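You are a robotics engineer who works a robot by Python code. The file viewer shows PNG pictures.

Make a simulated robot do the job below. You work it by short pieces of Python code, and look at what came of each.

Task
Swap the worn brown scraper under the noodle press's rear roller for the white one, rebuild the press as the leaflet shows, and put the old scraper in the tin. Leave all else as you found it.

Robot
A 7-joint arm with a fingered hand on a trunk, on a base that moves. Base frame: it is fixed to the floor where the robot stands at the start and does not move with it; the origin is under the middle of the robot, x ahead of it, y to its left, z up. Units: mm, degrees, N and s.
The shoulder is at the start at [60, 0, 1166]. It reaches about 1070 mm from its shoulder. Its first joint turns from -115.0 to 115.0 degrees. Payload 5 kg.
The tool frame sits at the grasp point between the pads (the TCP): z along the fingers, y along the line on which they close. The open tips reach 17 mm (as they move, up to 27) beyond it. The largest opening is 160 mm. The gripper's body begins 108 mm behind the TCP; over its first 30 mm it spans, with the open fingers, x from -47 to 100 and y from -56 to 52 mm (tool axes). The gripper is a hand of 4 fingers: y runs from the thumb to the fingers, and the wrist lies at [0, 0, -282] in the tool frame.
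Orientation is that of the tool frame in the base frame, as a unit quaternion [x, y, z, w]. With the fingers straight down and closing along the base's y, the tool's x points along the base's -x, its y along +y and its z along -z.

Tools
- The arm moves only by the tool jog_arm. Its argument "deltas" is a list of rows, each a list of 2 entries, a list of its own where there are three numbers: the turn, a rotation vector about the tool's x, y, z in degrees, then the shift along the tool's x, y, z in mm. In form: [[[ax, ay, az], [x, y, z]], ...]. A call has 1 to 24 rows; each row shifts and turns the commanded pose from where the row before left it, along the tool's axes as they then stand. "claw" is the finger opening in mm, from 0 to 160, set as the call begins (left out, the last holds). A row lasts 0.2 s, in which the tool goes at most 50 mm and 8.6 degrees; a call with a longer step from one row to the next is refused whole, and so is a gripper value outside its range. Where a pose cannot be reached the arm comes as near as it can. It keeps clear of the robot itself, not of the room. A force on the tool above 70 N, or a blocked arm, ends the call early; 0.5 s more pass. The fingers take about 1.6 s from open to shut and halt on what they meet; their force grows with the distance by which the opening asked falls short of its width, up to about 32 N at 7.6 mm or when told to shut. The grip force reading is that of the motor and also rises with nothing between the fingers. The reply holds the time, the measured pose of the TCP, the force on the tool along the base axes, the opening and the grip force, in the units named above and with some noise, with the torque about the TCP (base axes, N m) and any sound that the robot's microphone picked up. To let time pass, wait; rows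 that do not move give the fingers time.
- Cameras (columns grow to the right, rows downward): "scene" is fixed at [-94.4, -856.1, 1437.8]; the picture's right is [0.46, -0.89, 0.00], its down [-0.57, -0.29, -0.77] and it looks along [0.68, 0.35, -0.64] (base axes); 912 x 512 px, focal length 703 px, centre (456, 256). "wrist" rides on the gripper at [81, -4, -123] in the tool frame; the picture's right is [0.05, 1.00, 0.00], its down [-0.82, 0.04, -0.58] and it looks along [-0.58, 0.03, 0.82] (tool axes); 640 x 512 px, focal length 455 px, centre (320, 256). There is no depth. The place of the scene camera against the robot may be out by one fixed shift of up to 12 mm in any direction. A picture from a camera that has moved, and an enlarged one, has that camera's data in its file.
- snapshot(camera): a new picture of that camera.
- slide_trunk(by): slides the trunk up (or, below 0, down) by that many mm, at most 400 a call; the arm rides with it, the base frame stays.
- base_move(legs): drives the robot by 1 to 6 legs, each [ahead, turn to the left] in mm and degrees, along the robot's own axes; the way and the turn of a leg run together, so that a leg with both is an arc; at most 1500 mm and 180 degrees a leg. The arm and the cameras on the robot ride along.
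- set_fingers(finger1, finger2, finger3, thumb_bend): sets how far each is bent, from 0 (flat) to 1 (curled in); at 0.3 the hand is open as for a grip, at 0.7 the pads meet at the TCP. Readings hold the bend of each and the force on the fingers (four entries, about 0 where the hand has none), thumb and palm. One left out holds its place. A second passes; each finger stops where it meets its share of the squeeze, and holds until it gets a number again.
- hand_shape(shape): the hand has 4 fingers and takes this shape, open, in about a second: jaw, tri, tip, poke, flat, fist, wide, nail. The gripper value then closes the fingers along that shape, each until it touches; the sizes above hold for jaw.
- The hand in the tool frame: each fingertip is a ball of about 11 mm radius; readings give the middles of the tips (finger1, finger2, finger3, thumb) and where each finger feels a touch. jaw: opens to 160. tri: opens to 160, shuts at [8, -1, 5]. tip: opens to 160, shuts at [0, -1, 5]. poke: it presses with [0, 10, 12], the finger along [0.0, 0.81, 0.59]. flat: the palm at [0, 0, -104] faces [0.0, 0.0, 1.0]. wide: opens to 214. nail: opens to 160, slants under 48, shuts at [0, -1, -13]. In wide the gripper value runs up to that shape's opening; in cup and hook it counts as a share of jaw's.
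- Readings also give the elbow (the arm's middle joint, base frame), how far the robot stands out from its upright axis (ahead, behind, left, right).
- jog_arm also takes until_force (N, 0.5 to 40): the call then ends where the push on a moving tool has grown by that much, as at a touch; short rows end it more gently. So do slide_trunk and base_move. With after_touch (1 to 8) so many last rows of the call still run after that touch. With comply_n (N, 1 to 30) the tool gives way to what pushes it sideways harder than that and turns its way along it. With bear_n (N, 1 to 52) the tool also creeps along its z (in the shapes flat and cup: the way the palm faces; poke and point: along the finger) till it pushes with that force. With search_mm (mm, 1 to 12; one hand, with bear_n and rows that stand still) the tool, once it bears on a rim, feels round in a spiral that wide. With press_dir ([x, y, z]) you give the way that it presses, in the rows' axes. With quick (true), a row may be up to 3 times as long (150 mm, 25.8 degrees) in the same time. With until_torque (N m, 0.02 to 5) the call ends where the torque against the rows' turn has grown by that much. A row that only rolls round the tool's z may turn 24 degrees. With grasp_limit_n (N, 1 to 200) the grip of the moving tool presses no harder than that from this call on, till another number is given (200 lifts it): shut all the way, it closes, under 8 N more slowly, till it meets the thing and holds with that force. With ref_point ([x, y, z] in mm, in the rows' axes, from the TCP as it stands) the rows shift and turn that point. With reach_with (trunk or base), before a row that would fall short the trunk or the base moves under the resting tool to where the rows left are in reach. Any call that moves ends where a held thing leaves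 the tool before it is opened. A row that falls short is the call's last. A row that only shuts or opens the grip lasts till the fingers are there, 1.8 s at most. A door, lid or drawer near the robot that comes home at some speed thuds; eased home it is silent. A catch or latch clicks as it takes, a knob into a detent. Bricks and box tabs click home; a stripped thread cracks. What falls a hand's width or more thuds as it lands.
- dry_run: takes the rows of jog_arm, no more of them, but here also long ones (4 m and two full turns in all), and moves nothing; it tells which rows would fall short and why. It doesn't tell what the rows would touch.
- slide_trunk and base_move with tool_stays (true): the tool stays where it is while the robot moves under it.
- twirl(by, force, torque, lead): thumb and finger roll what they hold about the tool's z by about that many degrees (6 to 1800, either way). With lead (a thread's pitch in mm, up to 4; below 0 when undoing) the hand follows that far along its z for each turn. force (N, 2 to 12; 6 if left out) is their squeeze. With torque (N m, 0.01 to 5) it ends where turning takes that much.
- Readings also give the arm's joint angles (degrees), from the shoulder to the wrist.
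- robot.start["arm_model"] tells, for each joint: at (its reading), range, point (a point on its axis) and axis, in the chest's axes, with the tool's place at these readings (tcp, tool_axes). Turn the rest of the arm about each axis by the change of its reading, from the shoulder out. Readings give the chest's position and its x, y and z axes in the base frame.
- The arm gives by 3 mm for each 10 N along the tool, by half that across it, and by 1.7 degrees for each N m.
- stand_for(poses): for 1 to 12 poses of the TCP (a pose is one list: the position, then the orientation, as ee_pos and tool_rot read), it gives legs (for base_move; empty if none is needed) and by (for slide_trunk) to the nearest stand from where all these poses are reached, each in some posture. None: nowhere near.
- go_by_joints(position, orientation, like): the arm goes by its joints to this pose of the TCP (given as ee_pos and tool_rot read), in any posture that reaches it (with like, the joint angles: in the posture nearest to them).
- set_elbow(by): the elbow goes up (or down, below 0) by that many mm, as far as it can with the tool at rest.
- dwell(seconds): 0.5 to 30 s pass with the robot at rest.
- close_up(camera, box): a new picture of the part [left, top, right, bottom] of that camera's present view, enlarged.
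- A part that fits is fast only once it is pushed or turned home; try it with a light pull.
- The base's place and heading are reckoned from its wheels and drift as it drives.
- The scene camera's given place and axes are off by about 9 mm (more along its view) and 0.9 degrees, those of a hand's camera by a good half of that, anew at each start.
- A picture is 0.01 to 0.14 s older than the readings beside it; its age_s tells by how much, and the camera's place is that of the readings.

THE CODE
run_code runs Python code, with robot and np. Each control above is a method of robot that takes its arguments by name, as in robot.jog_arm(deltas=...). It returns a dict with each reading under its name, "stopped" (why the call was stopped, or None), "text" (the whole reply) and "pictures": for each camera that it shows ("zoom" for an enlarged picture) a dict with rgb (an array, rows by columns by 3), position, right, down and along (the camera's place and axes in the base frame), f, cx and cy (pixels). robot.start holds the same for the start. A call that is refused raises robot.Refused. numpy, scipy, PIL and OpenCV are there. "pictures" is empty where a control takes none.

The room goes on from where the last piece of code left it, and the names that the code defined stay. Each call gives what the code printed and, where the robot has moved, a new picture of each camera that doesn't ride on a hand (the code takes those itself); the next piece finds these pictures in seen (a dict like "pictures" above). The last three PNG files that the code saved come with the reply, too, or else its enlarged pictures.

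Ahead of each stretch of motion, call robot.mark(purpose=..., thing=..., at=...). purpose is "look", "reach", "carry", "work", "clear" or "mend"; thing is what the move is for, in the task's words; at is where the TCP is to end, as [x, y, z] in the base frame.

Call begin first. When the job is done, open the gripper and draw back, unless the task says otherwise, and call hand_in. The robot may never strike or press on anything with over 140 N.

Request:
begin()

```text
The code runs in /workdir/runs/start0.
time: 0.0
ee_pos: [223.7, -404.0, 1018.3]
tool_rot: [0.0, 1.0, 0.0, 0.0]
contact_force: [-0.1, -0.7, 0.1]
wrist_torque: [-0.01, -0.01, 0.0]
finger_gap: 160.0
finger_force: 0.1
shape: jaw
bend: [0.3, 0.3, 0.3, 0.3]
finger forces: [0.1, 0.1, 0.1, 0.0, 0.0, 0.0]
fingertips: [[30.4, 90.1, 7.0], [-0.1, 90.4, 6.9], [-29.9, 89.7, 6.6], [-0.7, -92.6, 3.7]]
joint angles: [4.2, 35.7, -78.6, 120.6, 22.7, 69.4, 146.0]
elbow: [290.0, -57.0, 1477.7]
trunk travel left (down, up): [-775.0, 215.0]
robot x, y, heading: [-0.1, 0.3, -0.1]
stands out: [369.0, 302.0, 345.0, 511.0]
chest position: [-0.3, -0.2, 1165.6]
chest axes: [[1.0, 0.0, 0.0], [0.0, 1.0, 0.0001], [0.0, -0.0001, 1.0]]
at 0 s; pictures: scene
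```

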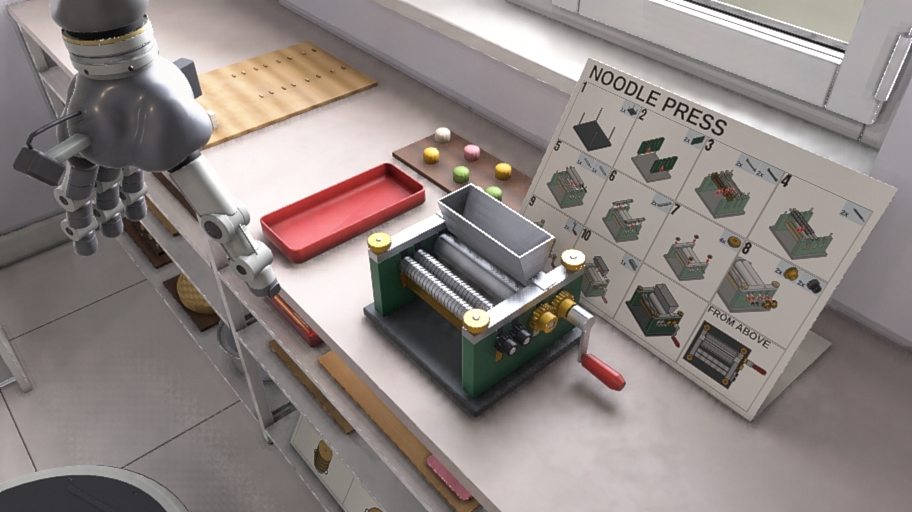

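```python
import numpy as np, cv2
from PIL import Image
print(robot.start.keys())
print(robot.start['arm_model'])
for k,v in robot.start['pictures'].items():
    print(k,{a:b for a,b in v.items() if a!='rgb'})
def save(p,name):
    Image.fromarray(np.asarray(p['rgb']).astype(np.uint8)).save(name)
def cu(cam,box,name):
    r=robot.close_up(camera=cam,box=box)
    p=r['pictures']['zoom']; save(p,name); return p
p=cu('scene',[510,50,910,430],'a.png'); print(p['rgb'].shape)
p=cu('scene',[350,170,640,420],'b.png')
r=robot.snapshot(camera='wrist'); save(r['pictures']['wrist'],'c.png')
print({a:b for a,b in r['pictures']['wrist'].items() if a!='rgb'})
```

```text
dict_keys(['stopped', 'text', 'time', 'ee_pos', 'tool_rot', 'contact_force', 'wrist_torque', 'finger_gap', 'finger_force', 'shape', 'bend', 'finger forces', 'fingertips', 'joint angles', 'elbow', 'trunk travel left (down, up)', 'robot x, y, heading', 'stands out', 'chest position', 'chest axes', 'pictures', 'arm_model'])
{'at': [4.19, 35.72, -78.58, 120.65, 22.66, 69.43, 146.05], 'range': [[-112.0, 112.0], [-18.0, 155.0], [-147.0, 147.0], [2.0, 147.0], [-164.0, 164.0], [-164.0, 164.0], [-172.0, 172.0]], 'point': [[60.0, 0.1, -99.9], [60.0, 0.1, 0.1], [127.5, -4.9, 94.3], [288.7, -55.5, 309.6], [282.5, -181.3, 270.4], [223.6, -403.0, 133.1], [223.6, -403.0, 63.1]], 'axis': [[0.0, -0.0001, -1.0], [0.0731, 0.9973, -0.0001], [0.5822, -0.0426, 0.8119], [0.8082, 0.1392, -0.5722], [-0.2205, -0.8294, -0.5133], [0.7177, -0.4841, -0.5006], [-0.0007, -0.0002, -1.0]], 'slides': [False, False, False, False, False, False, False], 'tcp': [223.4, -403.1, -148.6], 'tool_axes': [[-1.0, 0.0005, 0.0007], [0.0005, 1.0, -0.0002], [-0.0007, -0.0002, -1.0]]}
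scene {'position': array([ -94.4, -856.1, 1437.8]), 'right': array([ 0.4572, -0.8894,  0.    ]), 'down': array([-0.5697, -0.2929, -0.7679]), 'along': array([ 0.6829,  0.3511, -0.6406]), 'f': 703.4, 'cx': 456.0, 'cy': 256.0, 'age_s': 0.056}
wrist {'position': array([ 143. , -407.9, 1139.9]), 'right': array([-0.0517,  0.9987,  0.0012]), 'down': array([0.8165, 0.0416, 0.5758]), 'along': array([ 0.5751,  0.0307, -0.8175]), 'f': 454.6, 'cx': 320.0, 'cy': 256.0, 'age_s': 0.029}
(512, 912, 3)
{'position': array([ 143. , -407.9, 1139.9]), 'right': array([-0.0517,  0.9987,  0.0012]), 'down': array([0.8165, 0.0416, 0.5758]), 'along': array([ 0.5751,  0.0307, -0.8175]), 'f': 454.6, 'cx': 320.0, 'cy': 256.0, 'age_s': 0.029}
at 0 s; pictures: a.png, b.png, c.png
```

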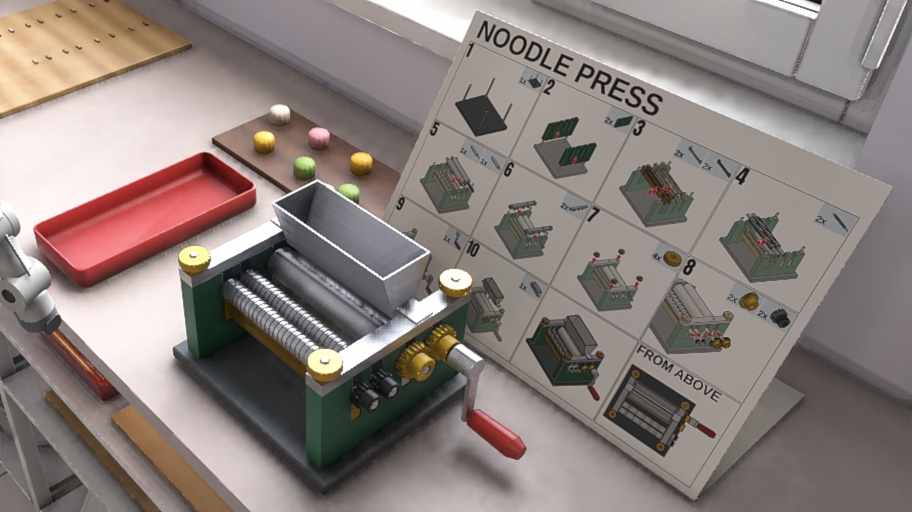

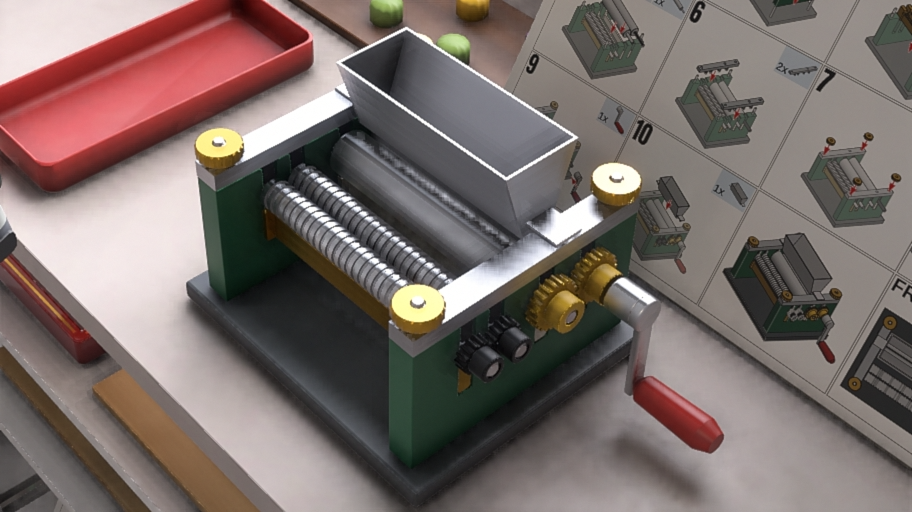

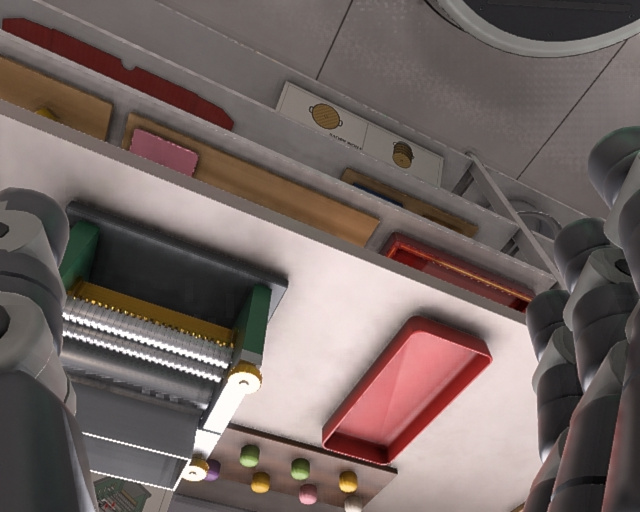

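```python
p=cu('scene',[560,80,710,190],'a.png')
p=cu('scene',[670,140,822,230],'b.png')
p=cu('scene',[745,170,897,270],'c.png')
```

```text
at 0 s; pictures: a.png, b.png, c.png
```

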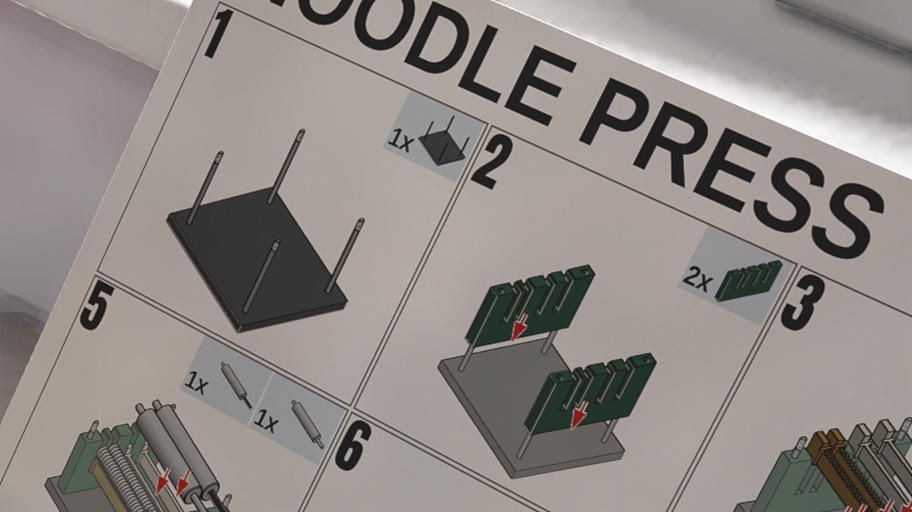

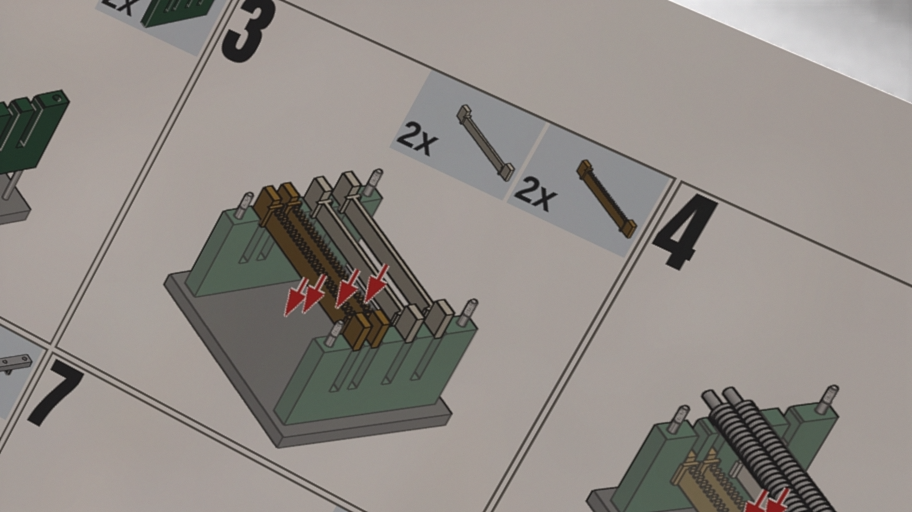

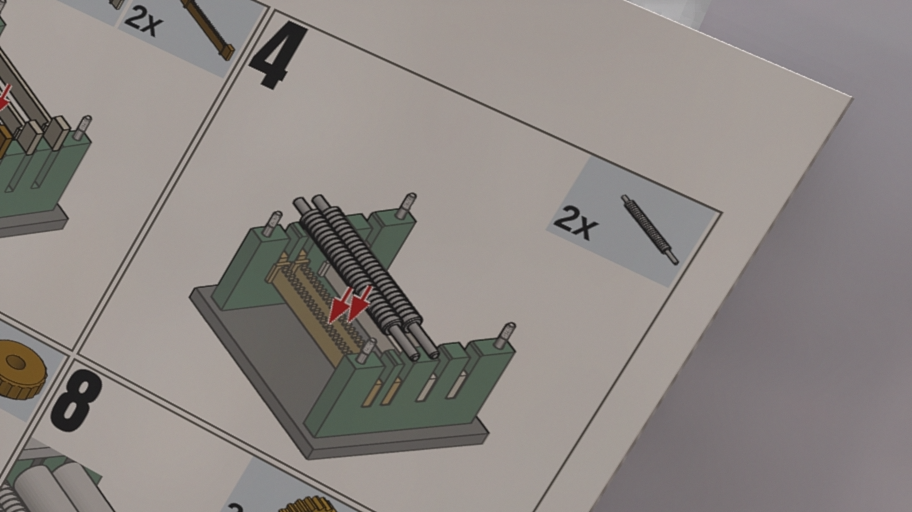

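```python
p=cu('scene',[520,140,672,245],'a.png')
p=cu('scene',[640,215,800,325],'b.png')
p=cu('scene',[620,275,800,400],'c.png')
```

```text
at 0 s; pictures: a.png, b.png, c.png
```

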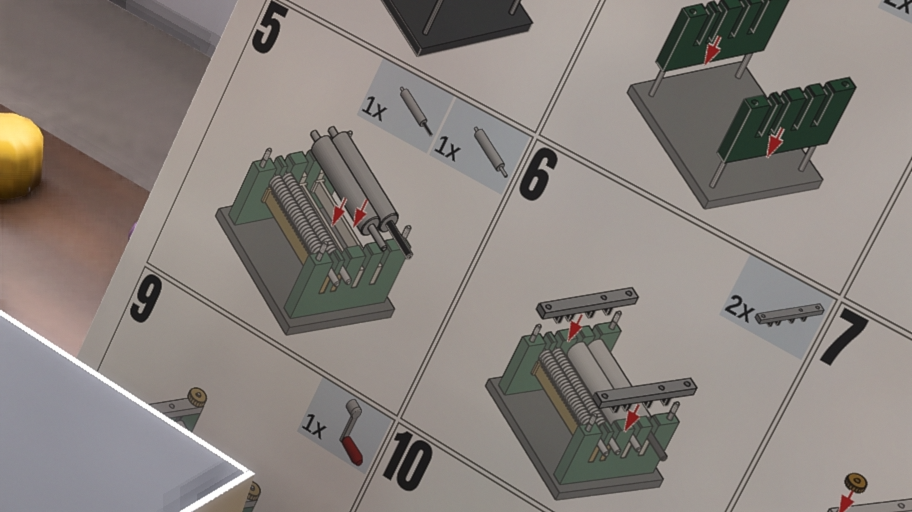

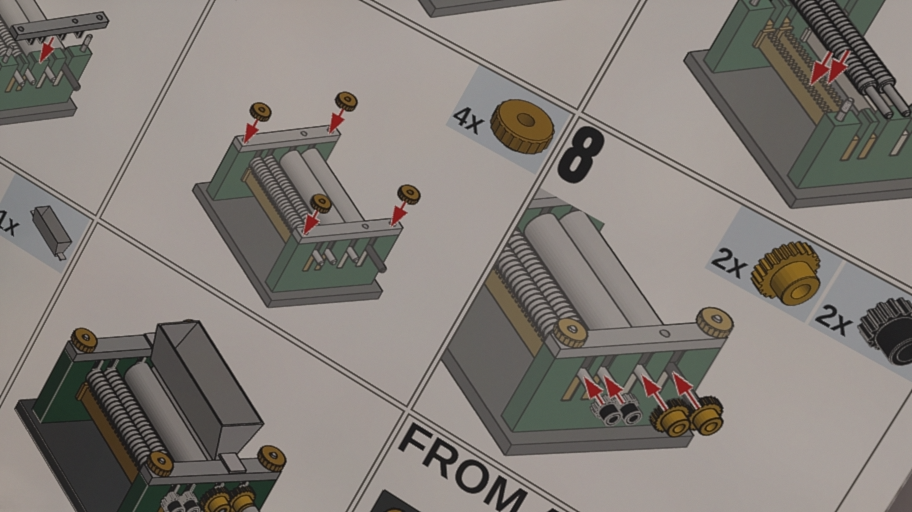

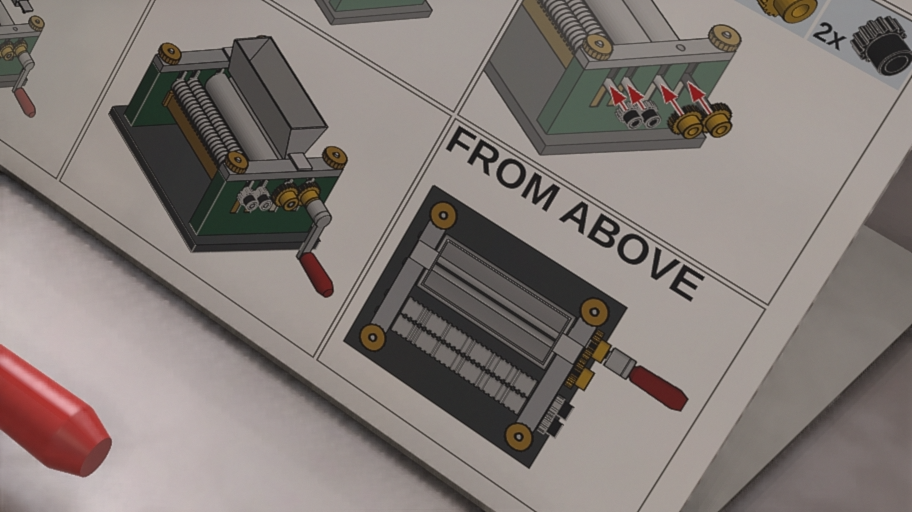

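```python
p=cu('scene',[130,20,450,200],'a.png')
p=cu('scene',[120,170,420,400],'b.png')
p=cu('scene',[240,320,580,512],'c.png')
```

```text
at 0 s; pictures: a.png, b.png, c.png
```

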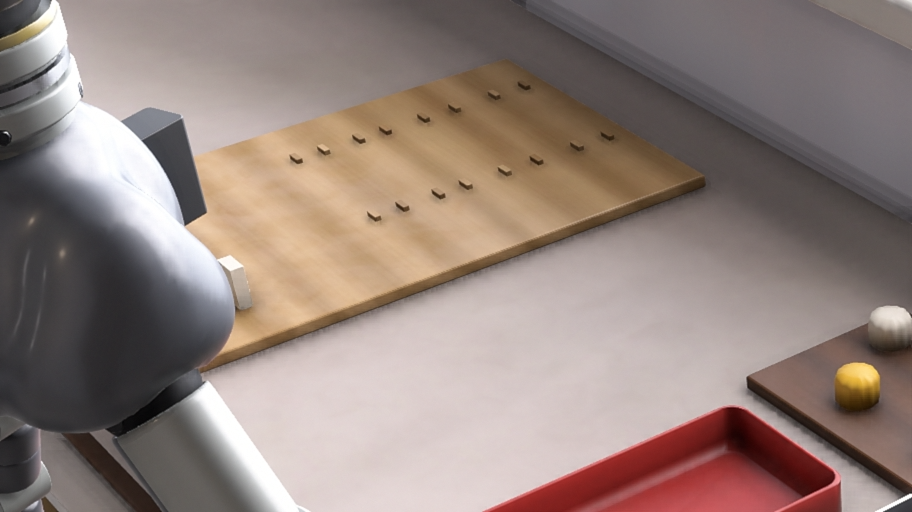

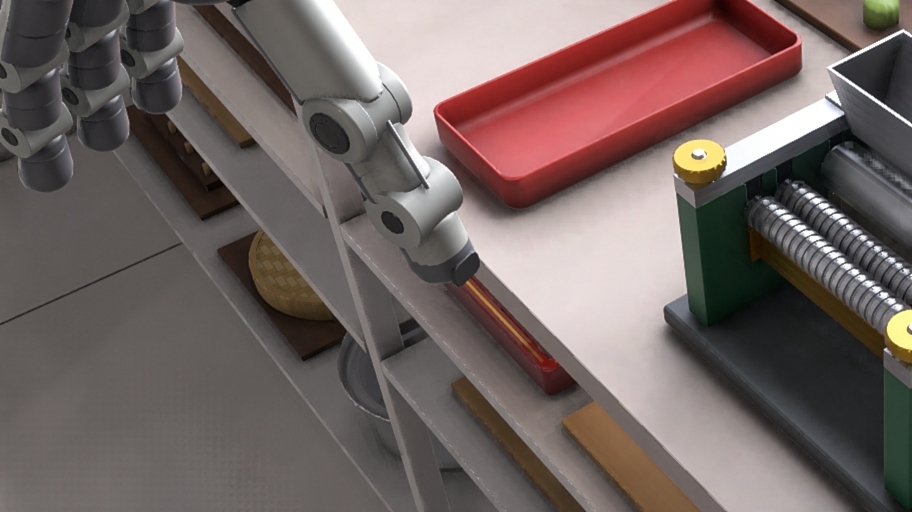

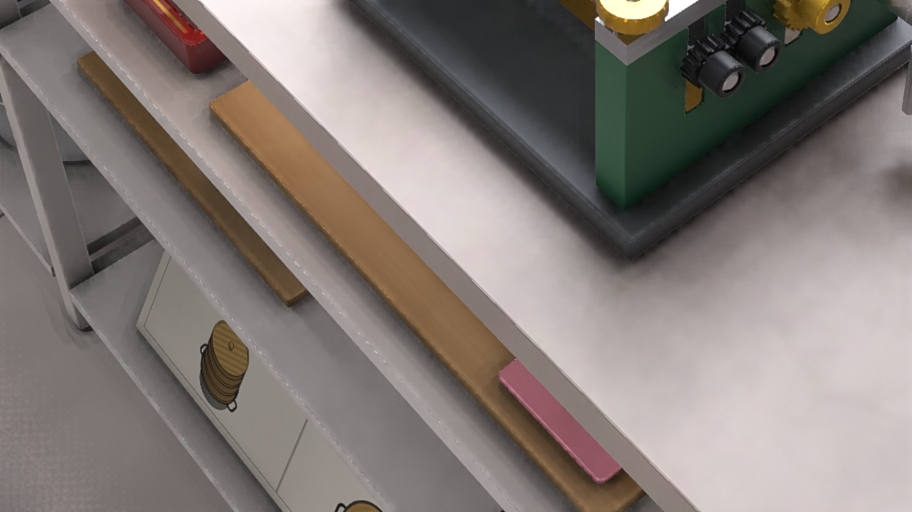

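```python
p=cu('scene',[480,280,640,395],'a.png')
p=cu('scene',[360,175,520,290],'b.png')
p=cu('scene',[450,215,610,320],'c.png')
```

```text
at 0 s; pictures: a.png, b.png, c.png
```

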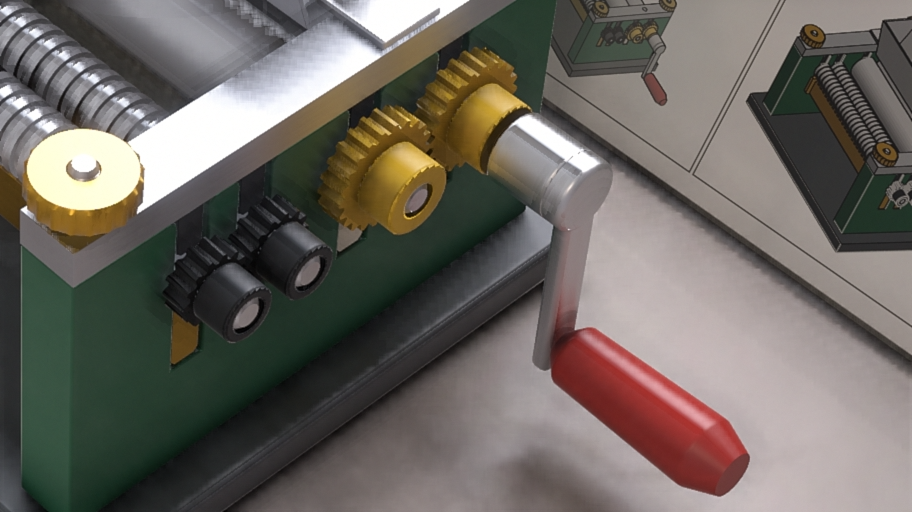

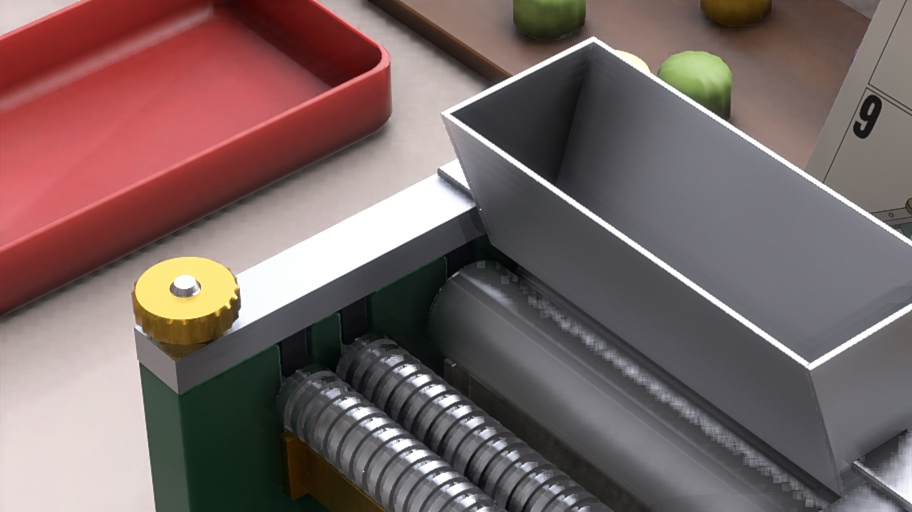

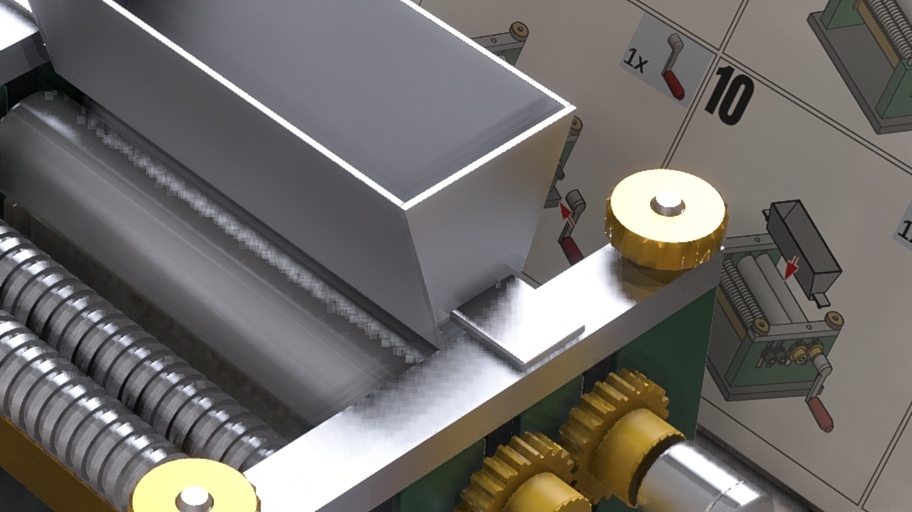

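```python
p=cu('wrist',[30,190,330,512],'a.png')
p=cu('wrist',[0,0,320,256],'b.png')
p=cu('wrist',[280,100,600,356],'c.png')
```

```text
at 0 s; pictures: a.png, b.png, c.png
```

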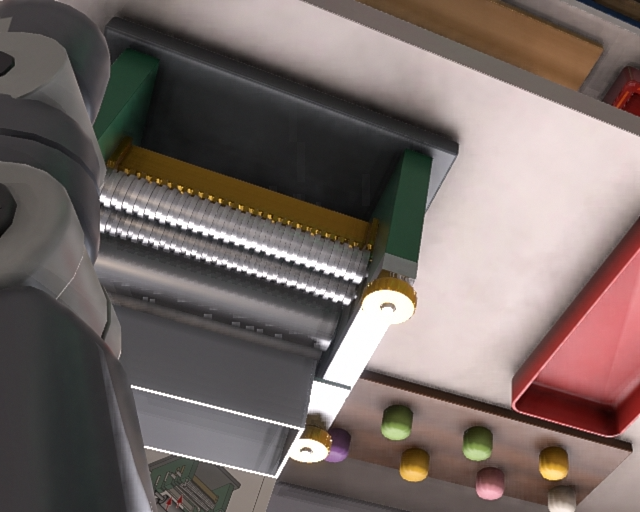

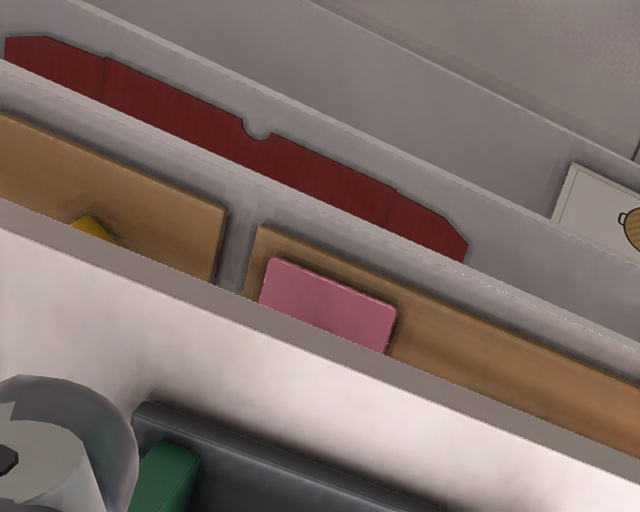

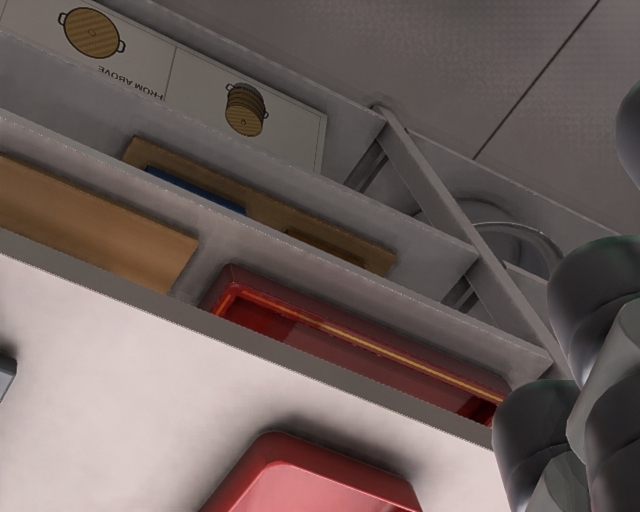

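```python
from scipy.spatial.transform import Rotation as Rot
from scipy.optimize import least_squares
np.set_printoptions(precision=2,suppress=True,linewidth=150)
def ray(p,u,v):
    d=np.array(p['along'])+np.array(p['right'])*(u-p['cx'])/p['f']+np.array(p['down'])*(v-p['cy'])/p['f']
    return np.array(p['position'],float),d/np.linalg.norm(d)
def proj(p,X):
    X=np.asarray(X,float)-np.array(p['position'])
    z=X@np.array(p['along'])
    return np.stack([p['cx']+p['f']*(X@np.array(p['right']))/z,p['cy']+p['f']*(X@np.array(p['down']))/z],-1)
def onz(p,u,v,z):
    o,d=ray(p,u,v); return o+d*(z-o[2])/d[2]
def tri(*obs):
    A=np.zeros((3,3));b=np.zeros(3);R=[]
    for p,u,v in obs:
        o,d=ray(p,u,v);M=np.eye(3)-np.outer(d,d);A+=M;b+=M@o;R.append((o,M))
    X=np.linalg.solve(A,b)
    return X,[round(float(np.linalg.norm(M@(X-o))),1) for o,M in R]
S0=robot.snapshot(camera='scene')['pictures']['scene']
W0=robot.snapshot(camera='wrist')['pictures']['wrist']
sA=cu('scene',[360,175,520,290],'a.png')
wA=cu('wrist',[30,190,330,512],'b.png')
sB=cu('scene',[350,170,640,420],'c.png')
sT=cu('scene',[120,170,420,400],'t.png')
for q in (sA,wA,sB): print(q['f'],q['cx'],q['cy'])
print('FL stud',tri((sA,185,284),(wA,388,308)))
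print('hopper FL',tri((sA,443,114),(wA,304,429)))
print('hopper RL',tri((sA,594,39),(wA,276,475)))
print('base FL',tri((sB,188,286),(wA,458,148)))
print('green ball', tri((sB,387,5),(wA,477,443)))
print('tin', tri((S0,295,253),(W0,415,320)),tri((S0,263,219),(W0,492,353)))
```

```text
3131.5 527.2 360.6
722.9 508.8 104.9
1440.5 376.1 176.1
FL stud (array([ 470.24, -456.31,  885.13]), [7.2, 7.2])
hopper FL (array([ 540.21, -502.56,  914.87]), [6.7, 6.7])
hopper RL (array([ 592.44, -525.01,  915.19]), [7.5, 7.5])
base FL (array([ 459.02, -426.43,  757.99]), [7.9, 7.9])
green ball (array([ 810.53, -401.28,  768.09]), [8.7, 8.7])
tin (array([ 496.29, -283.07,  773.18]), [11.0, 11.0]) (array([ 557.62, -173.15,  758.33]), [9.4, 9.4])
at 0 s; pictures: b.png, c.png, t.png
```

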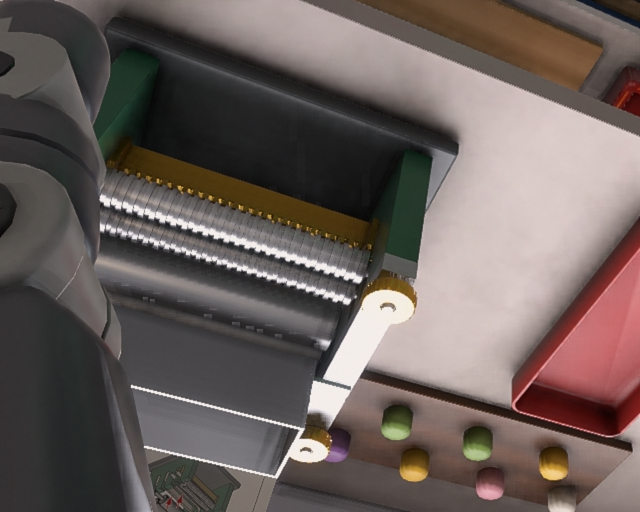

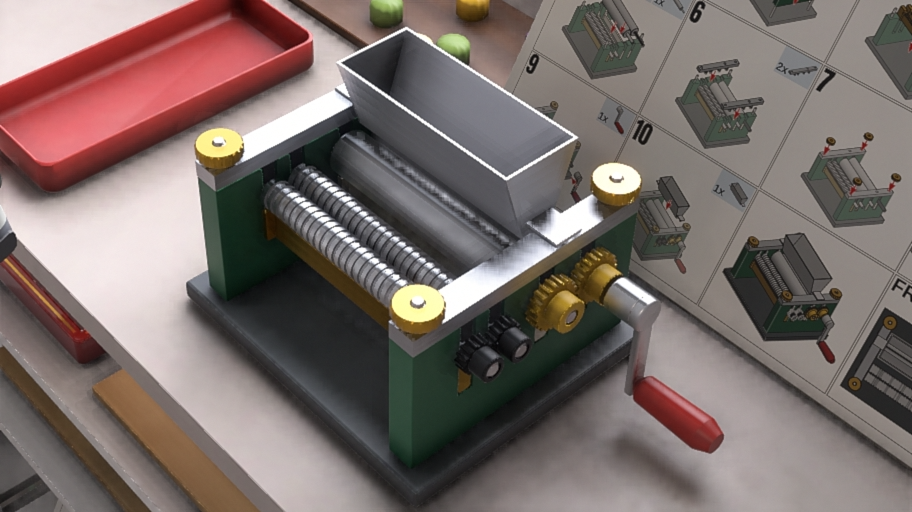

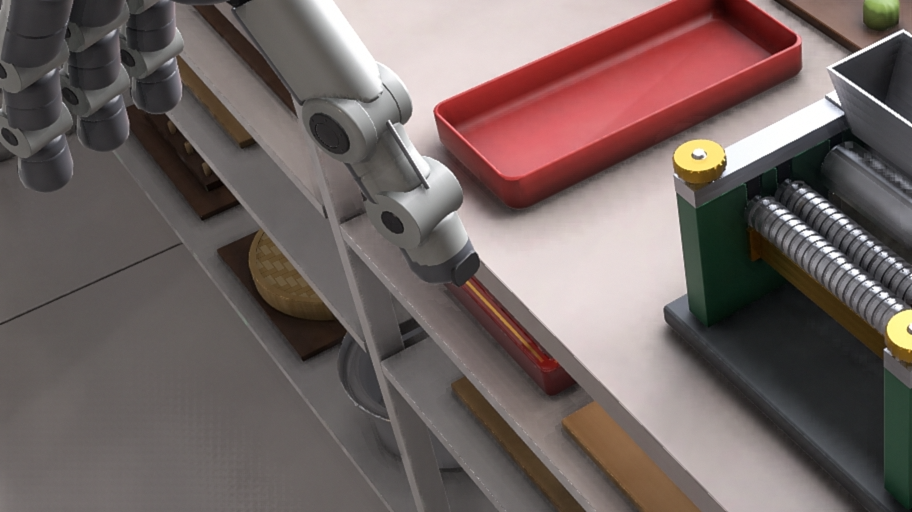

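```python
s1=cu('scene',[355,215,507,300],'a.png')
s2=cu('scene',[440,290,592,375],'b.png')
s3=cu('scene',[490,235,642,320],'c.png')
for q in (s1,s2,s3): print(q['f'],q['cx'],q['cy'])
for i in range(4):
    r=robot.snapshot(camera='wrist'); print(r.get('ee_pos'),r.get('tool_rot'),r['pictures']['wrist']['position'],r['pictures']['wrist']['along'])
print(r['text'])
```

```text
4220.1 606.0 247.0
4220.1 96.0 -203.0
4220.1 -204.0 127.0
None None [ 143.  -407.9 1139.9] [ 0.58  0.03 -0.82]
None None [ 143.  -407.9 1139.9] [ 0.58  0.03 -0.82]
None None [ 143.  -407.9 1139.9] [ 0.58  0.03 -0.82]
None None [ 143.  -407.9 1139.9] [ 0.58  0.03 -0.82]
taken
at 0 s; pictures: a.png, b.png, c.png
```

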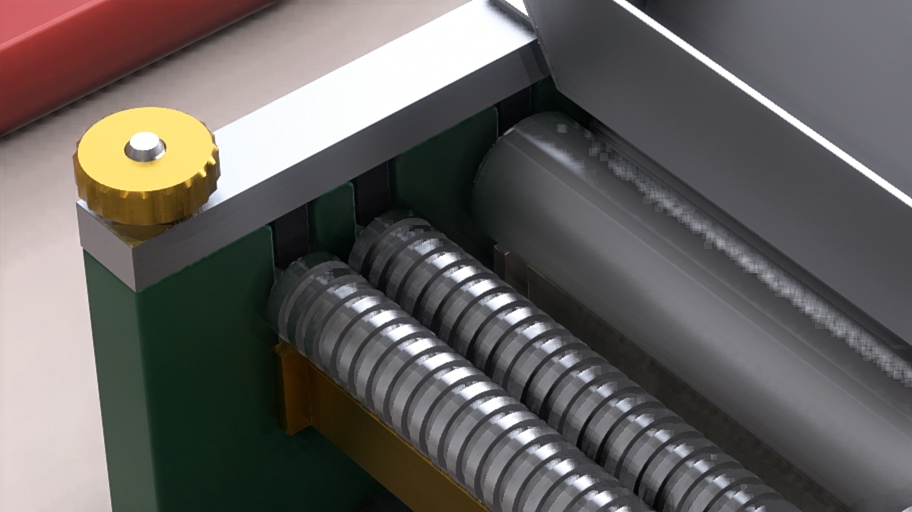

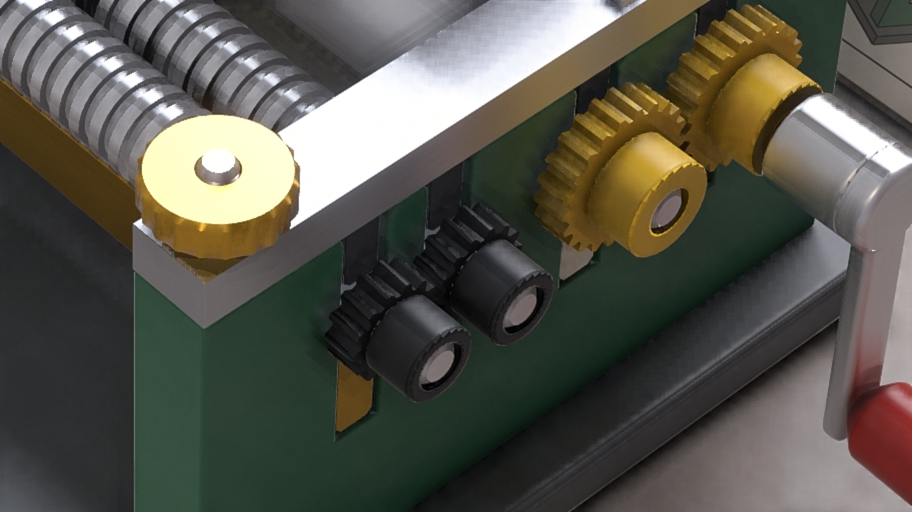

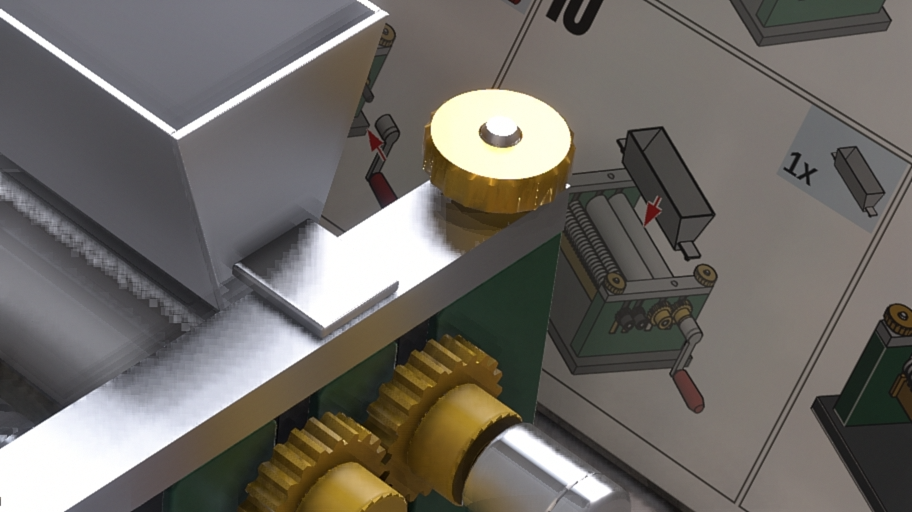

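```python
def camcorr(p,rv,dp):
    q=dict(p);R=Rot.from_rotvec(np.radians(rv))
    for k in('right','down','along'): q[k]=R.apply(np.array(p[k],float))
    q['position']=np.array(p['position'],float)+dp
    return q
names=['x','y','z','yaw','a','b','hs','L','t','th','hu0','hu1','hv','hh','H','bu','bv']
x0=np.array([510,-570,873,-22,72,80,12,82,9,10,5,60,68,42,110,92,100.])
def pts(P):
    a,b,hs,L,t,th=P['a'],P['b'],P['hs'],P['L'],P['t'],P['th']
    return [(s1,145,138,(-a,b,hs)),(s1,78,203,(-L,b+t,0)),(s1,132,247,(-L,b-t,0)),(s1,137,291,(-L,b-t,-th)),(s1,83,247,(-L,b+t,-th)),
    (s2,218,160,(-a,-b,hs)),(s2,134,224,(-L,-b+t,0)),(s2,205,283,(-L,-b-t,0)),(s2,204,329,(-L,-b-t,-th)),(s2,134,268,(-L,-b+t,-th)),
    (s3,502,125,(a,-b,hs)),(s3,571,186,(L,-b-t,0)),(s3,563,229,(L,-b-t,-th)),
    (sA,443,114,(P['hu0'],P['hv'],P['hh'])),(sA,594,39,(P['hu1'],P['hv'],P['hh'])),(s3,175,137,(P['hu0'],-P['hv'],P['hh'])),(s3,388,14,(P['hu1'],-P['hv'],P['hh'])),
    (sB,411,468,(-L,-b-t,-P['H'])),(sB,225,302,(-L,b-t,-P['H'])),(sB,188,286,(-P['bu'],P['bv'],-P['H'])),(sB,414,492,(-P['bu'],-P['bv'],-P['H']))]
def L2B(P,l):
    return Rot.from_euler('z',P['yaw'],degrees=True).apply(np.asarray(l,float))+[P['x'],P['y'],P['z']]
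def res(x):
    P=dict(zip(names,x)); rv=[x[-2],x[-1],0]; out=[]
    for p,u,v,l in pts(P):
        out+=list((proj(camcorr(p,rv,0),L2B(P,l))-[u,v])*4220/p['f']*(0.4 if p is sB else 1))
    out.append((P['z']+P['hs']-885)*10)
    return out
s=least_squares(res,np.r_[x0,0,0]);P=dict(zip(names,s.x));print({k:round(v,1) for k,v in P.items()},s.x[-2:]);print(np.round(s.fun,1))
rvS=[s.x[-2],s.x[-1],0]
def B2L(X): return Rot.from_euler('z',-P['yaw'],degrees=True).apply(np.asarray(X,float)-[P['x'],P['y'],P['z']])
def onl(p,u,v,ax,val):
    o,d=ray(camcorr(p,rvS,0),u,v); o2=B2L(o); d2=B2L(o+d)-o2
    return o2+d2*(val-o2[ax])/d2[ax]
vo=-P['b']-P['t']
print('slot1 top',onl(s2,342,241,1,vo),onl(s2,379,217,1,vo),'bottom',onl(s2,335,441,1,vo),onl(s2,377,412,1,vo))
print('slot2 top',onl(s2,428,186,1,vo),onl(s2,464,162,1,vo))
print('slot3 top',onl(s2,575,91,1,vo),onl(s2,610,66,1,vo),'bottom',onl(s2,559,289,1,vo),onl(s2,597,263,1,vo))
print('slot4 top',onl(s3,398,341,1,vo),onl(s3,437,315,1,vo))
print('nut top', onl(s2,141,172,2,P['hs']-2),onl(s2,296,172,2,P['hs']-2))
zt=-P['H']-12
for nm,uv in dict(tin1=(295,253),tin2=(263,219),tin3=(390,165),tin4=(425,187),b1=(377,84),b2=(306,41),b3=(214,141),leaf=(751,419),edge1=(500,512),edge2=(290,300),scr=(206,108)).items():
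    l=onl(S0,*uv,2,zt+(20 if 'tin' in nm else 10 if nm[0] in 'bs' else 0));print(nm,l,L2B(P,l))
```

```text
{'x': np.float64(514.1), 'y': np.float64(-565.2), 'z': np.float64(868.2), 'yaw': np.float64(-22.3), 'a': np.float64(79.5), 'b': np.float64(91.9), 'hs': np.float64(16.8), 'L': np.float64(91.6), 't': np.float64(9.9), 'th': np.float64(12.1), 'hu0': np.float64(1.6), 'hu1': np.float64(59.9), 'hv': np.float64(74.9), 'hh': np.float64(45.7), 'H': np.float64(109.3), 'bu': np.float64(101.3), 'bv': np.float64(113.9)} [0.24 0.42]
[-0.   1.5 -0.4 -0.4 -0.1  0.8 -0.5  0.5 -0.4 -0.8  0.7 -1.1  0.3  0.2 -0.5 -0.4 -0.1 -1.4  0.4  1.1  0.6 -0.2 -1.  -0.3  0.6  0.9 -0.7  0.   1.2
 -0.8  1.3  1.  -1.8 -0.3  0.4  2.5  2.8  0.5 -0.3 -2.7 -1.5 -0.6  0. ]
slot1 top [ -56.45 -101.79  -12.96] [ -46.76 -101.79  -12.96] bottom [ -55.96 -101.79  -70.45] [ -44.46 -101.79  -70.31]
slot2 top [ -33.73 -101.79  -13.19] [ -24.05 -101.79  -13.01]
slot3 top [   6.59 -101.79  -13.31] [  16.42 -101.79  -12.64] bottom [   7.26 -101.79  -70.56] [  18.45 -101.79  -70.51]
slot4 top [  41.87 -101.79  -13.26] [  53.34 -101.79  -13.06]
nut top [-91.33 -83.6   14.78] [ -69.72 -102.34   14.78]
tin1 [-115.59  271.84 -101.33] [ 510.17 -269.79  766.89]
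tin2 [-110.47  378.79 -101.33] [ 555.45 -172.76  766.89]
tin3 [ 134.75  372.91 -101.33] [ 780.14 -271.13  766.89]
tin4 [ 138.69  279.58 -101.33] [ 748.42 -358.99  766.89]
b1 [ 310.48  658.64 -111.33] [1051.05  -73.31  756.89]
b2 [ 314.38  951.95 -111.33] [1165.81  196.65  756.89]
b3 [ -55.99  669.87 -111.33] [716.17  75.97 756.89]
leaf [ 145.87 -332.84 -121.33] [ 522.99 -928.45  746.89]
edge1 [-162.97 -225.21 -121.33] [ 277.96 -711.81  746.89]
edge2 [-164.91  208.17 -121.33] [ 440.41 -310.02  746.89]
scr [ -10.45  800.19 -111.33] [807.7  179.3  756.89]
at 0 s; pictures: none, as the robot has not moved
```

```python
# leaflet plane from its rectangle
def lf(x):
    u0,v0,yaw,lean,Wd,Ht=x
    e=np.array([-np.sin(np.radians(yaw)),np.cos(np.radians(yaw)),0]);n=np.array([e[1],-e[0],0])
    up=n*np.sin(np.radians(lean))+np.array([0,0,np.cos(np.radians(lean))])
    o=np.array([u0,v0,zt]); return o,o+up*Ht,o+up*Ht+e*Wd,o+e*Wd,e,up
SC=camcorr(S0,rvS,0)
def r2(x):
    a,b,c,d,e,up=lf(x);out=[]
    for X,uv in((a,(751,419)),(b,(897,187)),(c,(589,58))): out+=list(proj(SC,L2B(P,X))-uv)
    for (A,B,uv) in((c,d,(521,209)),(a,d,(610,320))):
        pa,pb=proj(SC,L2B(P,A)),proj(SC,L2B(P,B));t=(pb-pa)/np.linalg.norm(pb-pa);w=np.array(uv)-pa;out.append(t[0]*w[1]-t[1]*w[0])
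    return out
s=least_squares(r2,[146,-333,0,20,450,300]);print(s.x,s.fun);print(np.array(lf(s.x)[:4]))
print('white end',onl(S0,216,127,2,zt+10))
print('dumpling board',onl(S0,392,153,2,zt+8),onl(S0,447,191,2,zt+8))
# shelf corner / leg triangulation
X,e=tri((S0,268,443),(W0,469,153));print('leg foot',X,e,B2L(X))
X,e=tri((S0,318,347),(W0,396,233));print('shelf tray',X,e,B2L(X))
# base disc
for z in (200,250,300,350):
    print(z,[np.linalg.norm(onz(SC,*uv,z)[:2]).round() for uv in((10,480),(80,466),(150,480),(185,508))])
AM=robot.start['arm_model']
def fk(q,links=False):
    T=np.eye(4);ps=[]
    for i in range(7):
        ax=np.array(AM['axis'][i]);ax=ax/np.linalg.norm(ax);pt=np.array(AM['point'][i])
        ps.append(T[:3,:3]@pt+T[:3,3])
        R=Rot.from_rotvec(ax*np.radians(q[i]-AM['at'][i])).as_matrix();M=np.eye(4);M[:3,:3]=R;M[:3,3]=pt-R@pt;T=T@M
    E=np.eye(4);E[:3,:3]=Rot.from_matrix(np.array(AM['tool_axes']).T).as_matrix();E[:3,3]=AM['tcp']
    return (T@E,ps) if links else T@E
T,ps=fk(AM['at'],True);print(np.linalg.norm(ps[3]-ps[1]),np.linalg.norm(ps[5]-ps[3]))
q=np.array(AM['at']);q[3]=2;T,ps=fk(q,True);print('max wrist',np.linalg.norm(ps[5]-ps[1]))
```

```text
[ 146.71 -332.76    0.06   30.09  427.57  305.01] [ 0.33 -0.37 -0.18  0.3   0.21 -0.42 -0.04  0.57]
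[[ 146.71 -332.76 -121.33]
 [ 299.64 -332.62  142.56]
 [ 299.23   94.96  142.56]
 [ 146.3    94.81 -121.33]]
white end [ -29.6   715.97 -111.33]
dumpling board [ 171.96  418.58 -113.33] [ 169.92  259.69 -113.33]
leg foot [589.36   3.95  17.36] [4.3, 4.3] [-146.05  555.17 -850.87]
shelf tray [ 519.23 -271.87  549.32] [8.5, 8.5] [-106.43  273.34 -318.9 ]
200 [np.float64(357.0), np.float64(345.0), np.float64(324.0), np.float64(311.0)]
250 [np.float64(312.0), np.float64(308.0), np.float64(304.0), np.float64(302.0)]
300 [np.float64(268.0), np.float64(275.0), np.float64(287.0), np.float64(298.0)]
350 [np.float64(225.0), np.float64(245.0), np.float64(276.0), np.float64(299.0)]
388.8255392846514 395.15378019196527
max wrist 781.2401622424874
at 0 s; pictures: none, as the robot has not moved
```

```python
LOG=[]
def show(r,keys=('time','ee_pos','tool_rot','contact_force','wrist_torque','finger_gap','finger_force','stopped')):
    global ST
    ST=r; LOG.append({k:v for k,v in r.items() if k!='pictures'})
    print({k:(np.round(r[k],3).tolist() if isinstance(r.get(k),(list,np.ndarray)) else r.get(k)) for k in keys})
robot.mark(purpose='reach',thing='noodle press',at=[224,-404,1018])
r=robot.base_move(legs=[[50,-60],[135,20]],tool_stays=True)
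show(r);print(r['text'])
```

```text
{'time': 11.7, 'ee_pos': [221.7, -400.3, 1017.4], 'tool_rot': [0.003, 1.0, 0.0, -0.001], 'contact_force': [0.3, -0.7, 0.1], 'wrist_torque': [-0.01, 0.02, 0.05], 'finger_gap': 160.0, 'finger_force': 0.1, 'stopped': None}
time: 11.7
ee_pos: [221.7, -400.3, 1017.4]
tool_rot: [0.003, 1.0, 0.0, -0.001]
contact_force: [0.3, -0.7, 0.1]
wrist_torque: [-0.01, 0.02, 0.05]
finger_gap: 160.0
finger_force: 0.1
shape: jaw
bend: [0.3, 0.3, 0.3, 0.3]
finger forces: [0.1, 0.0, 0.0, 0.0, 0.0, 0.0]
fingertips: [[30.1, 90.0, 5.9], [-0.7, 89.4, 6.4], [-29.0, 89.7, 5.9], [-0.7, -92.6, 3.7]]
joint angles: [-80.7, 28.4, -115.0, 145.6, 16.6, 61.0, 147.4]
elbow: [294.1, -76.2, 1512.2]
trunk travel left (down, up): [-774.0, 216.0]
robot x, y, heading: [91.5, -99.9, -47.6]
stands out: [400.0, 302.0, 345.0, 345.0]
chest position: [93.6, -96.3, 1165.3]
chest axes: [[0.6753, -0.7376, -0.0001], [0.7376, 0.6753, -0.0003], [0.0003, 0.0001, 1.0]]
cut short: leg 2
at 12 s; pictures: scene
```

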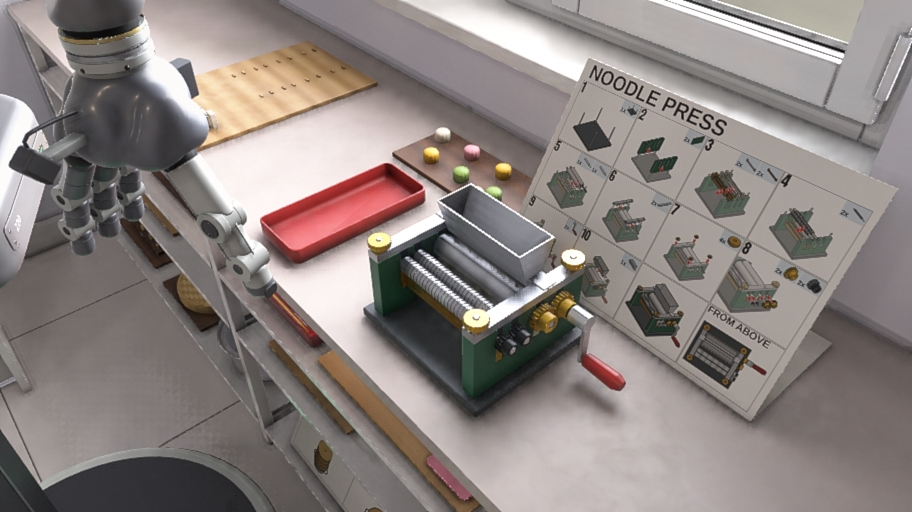

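```python
robot.mark(purpose='reach',thing='noodle press',at=[290,-415,1018])
r=robot.base_move(legs=[[45,7]])
show(r);print(r['text'])
print(B2L(r['chest position']))
```

```text
{'time': 12.8, 'ee_pos': [290.7, -414.8, 1018.1], 'tool_rot': [-0.06, 0.998, -0.001, -0.001], 'contact_force': [0.7, -0.5, 0.1], 'wrist_torque': [-0.02, -0.05, -0.03], 'finger_gap': 160.0, 'finger_force': 0.0, 'stopped': None}
time: 12.8
ee_pos: [290.7, -414.8, 1018.1]
tool_rot: [-0.06, 0.998, -0.001, -0.001]
contact_force: [0.7, -0.5, 0.1]
wrist_torque: [-0.02, -0.05, -0.03]
finger_gap: 160.0
finger_force: 0.0
shape: jaw
bend: [0.3, 0.3, 0.3, 0.3]
finger forces: [0.0, 0.0, 0.1, 0.0, 0.1, 0.1]
fingertips: [[30.1, 90.0, 5.9], [-0.7, 89.4, 6.4], [-29.0, 89.7, 5.9], [-0.7, -92.6, 3.7]]
joint angles: [-80.6, 28.4, -114.9, 145.6, 16.5, 61.0, 147.4]
elbow: [324.4, -83.1, 1512.5]
trunk travel left (down, up): [-774.0, 216.0]
robot x, y, heading: [128.5, -131.1, -40.4]
stands out: [400.0, 302.0, 345.0, 345.0]
chest position: [125.5, -126.3, 1165.9]
chest axes: [[0.7619, -0.6477, 0.0005], [0.6477, 0.7619, 0.0001], [-0.0005, 0.0002, 1.0]]
[-525.95  258.85  297.68]
at 13 s; pictures: scene
```

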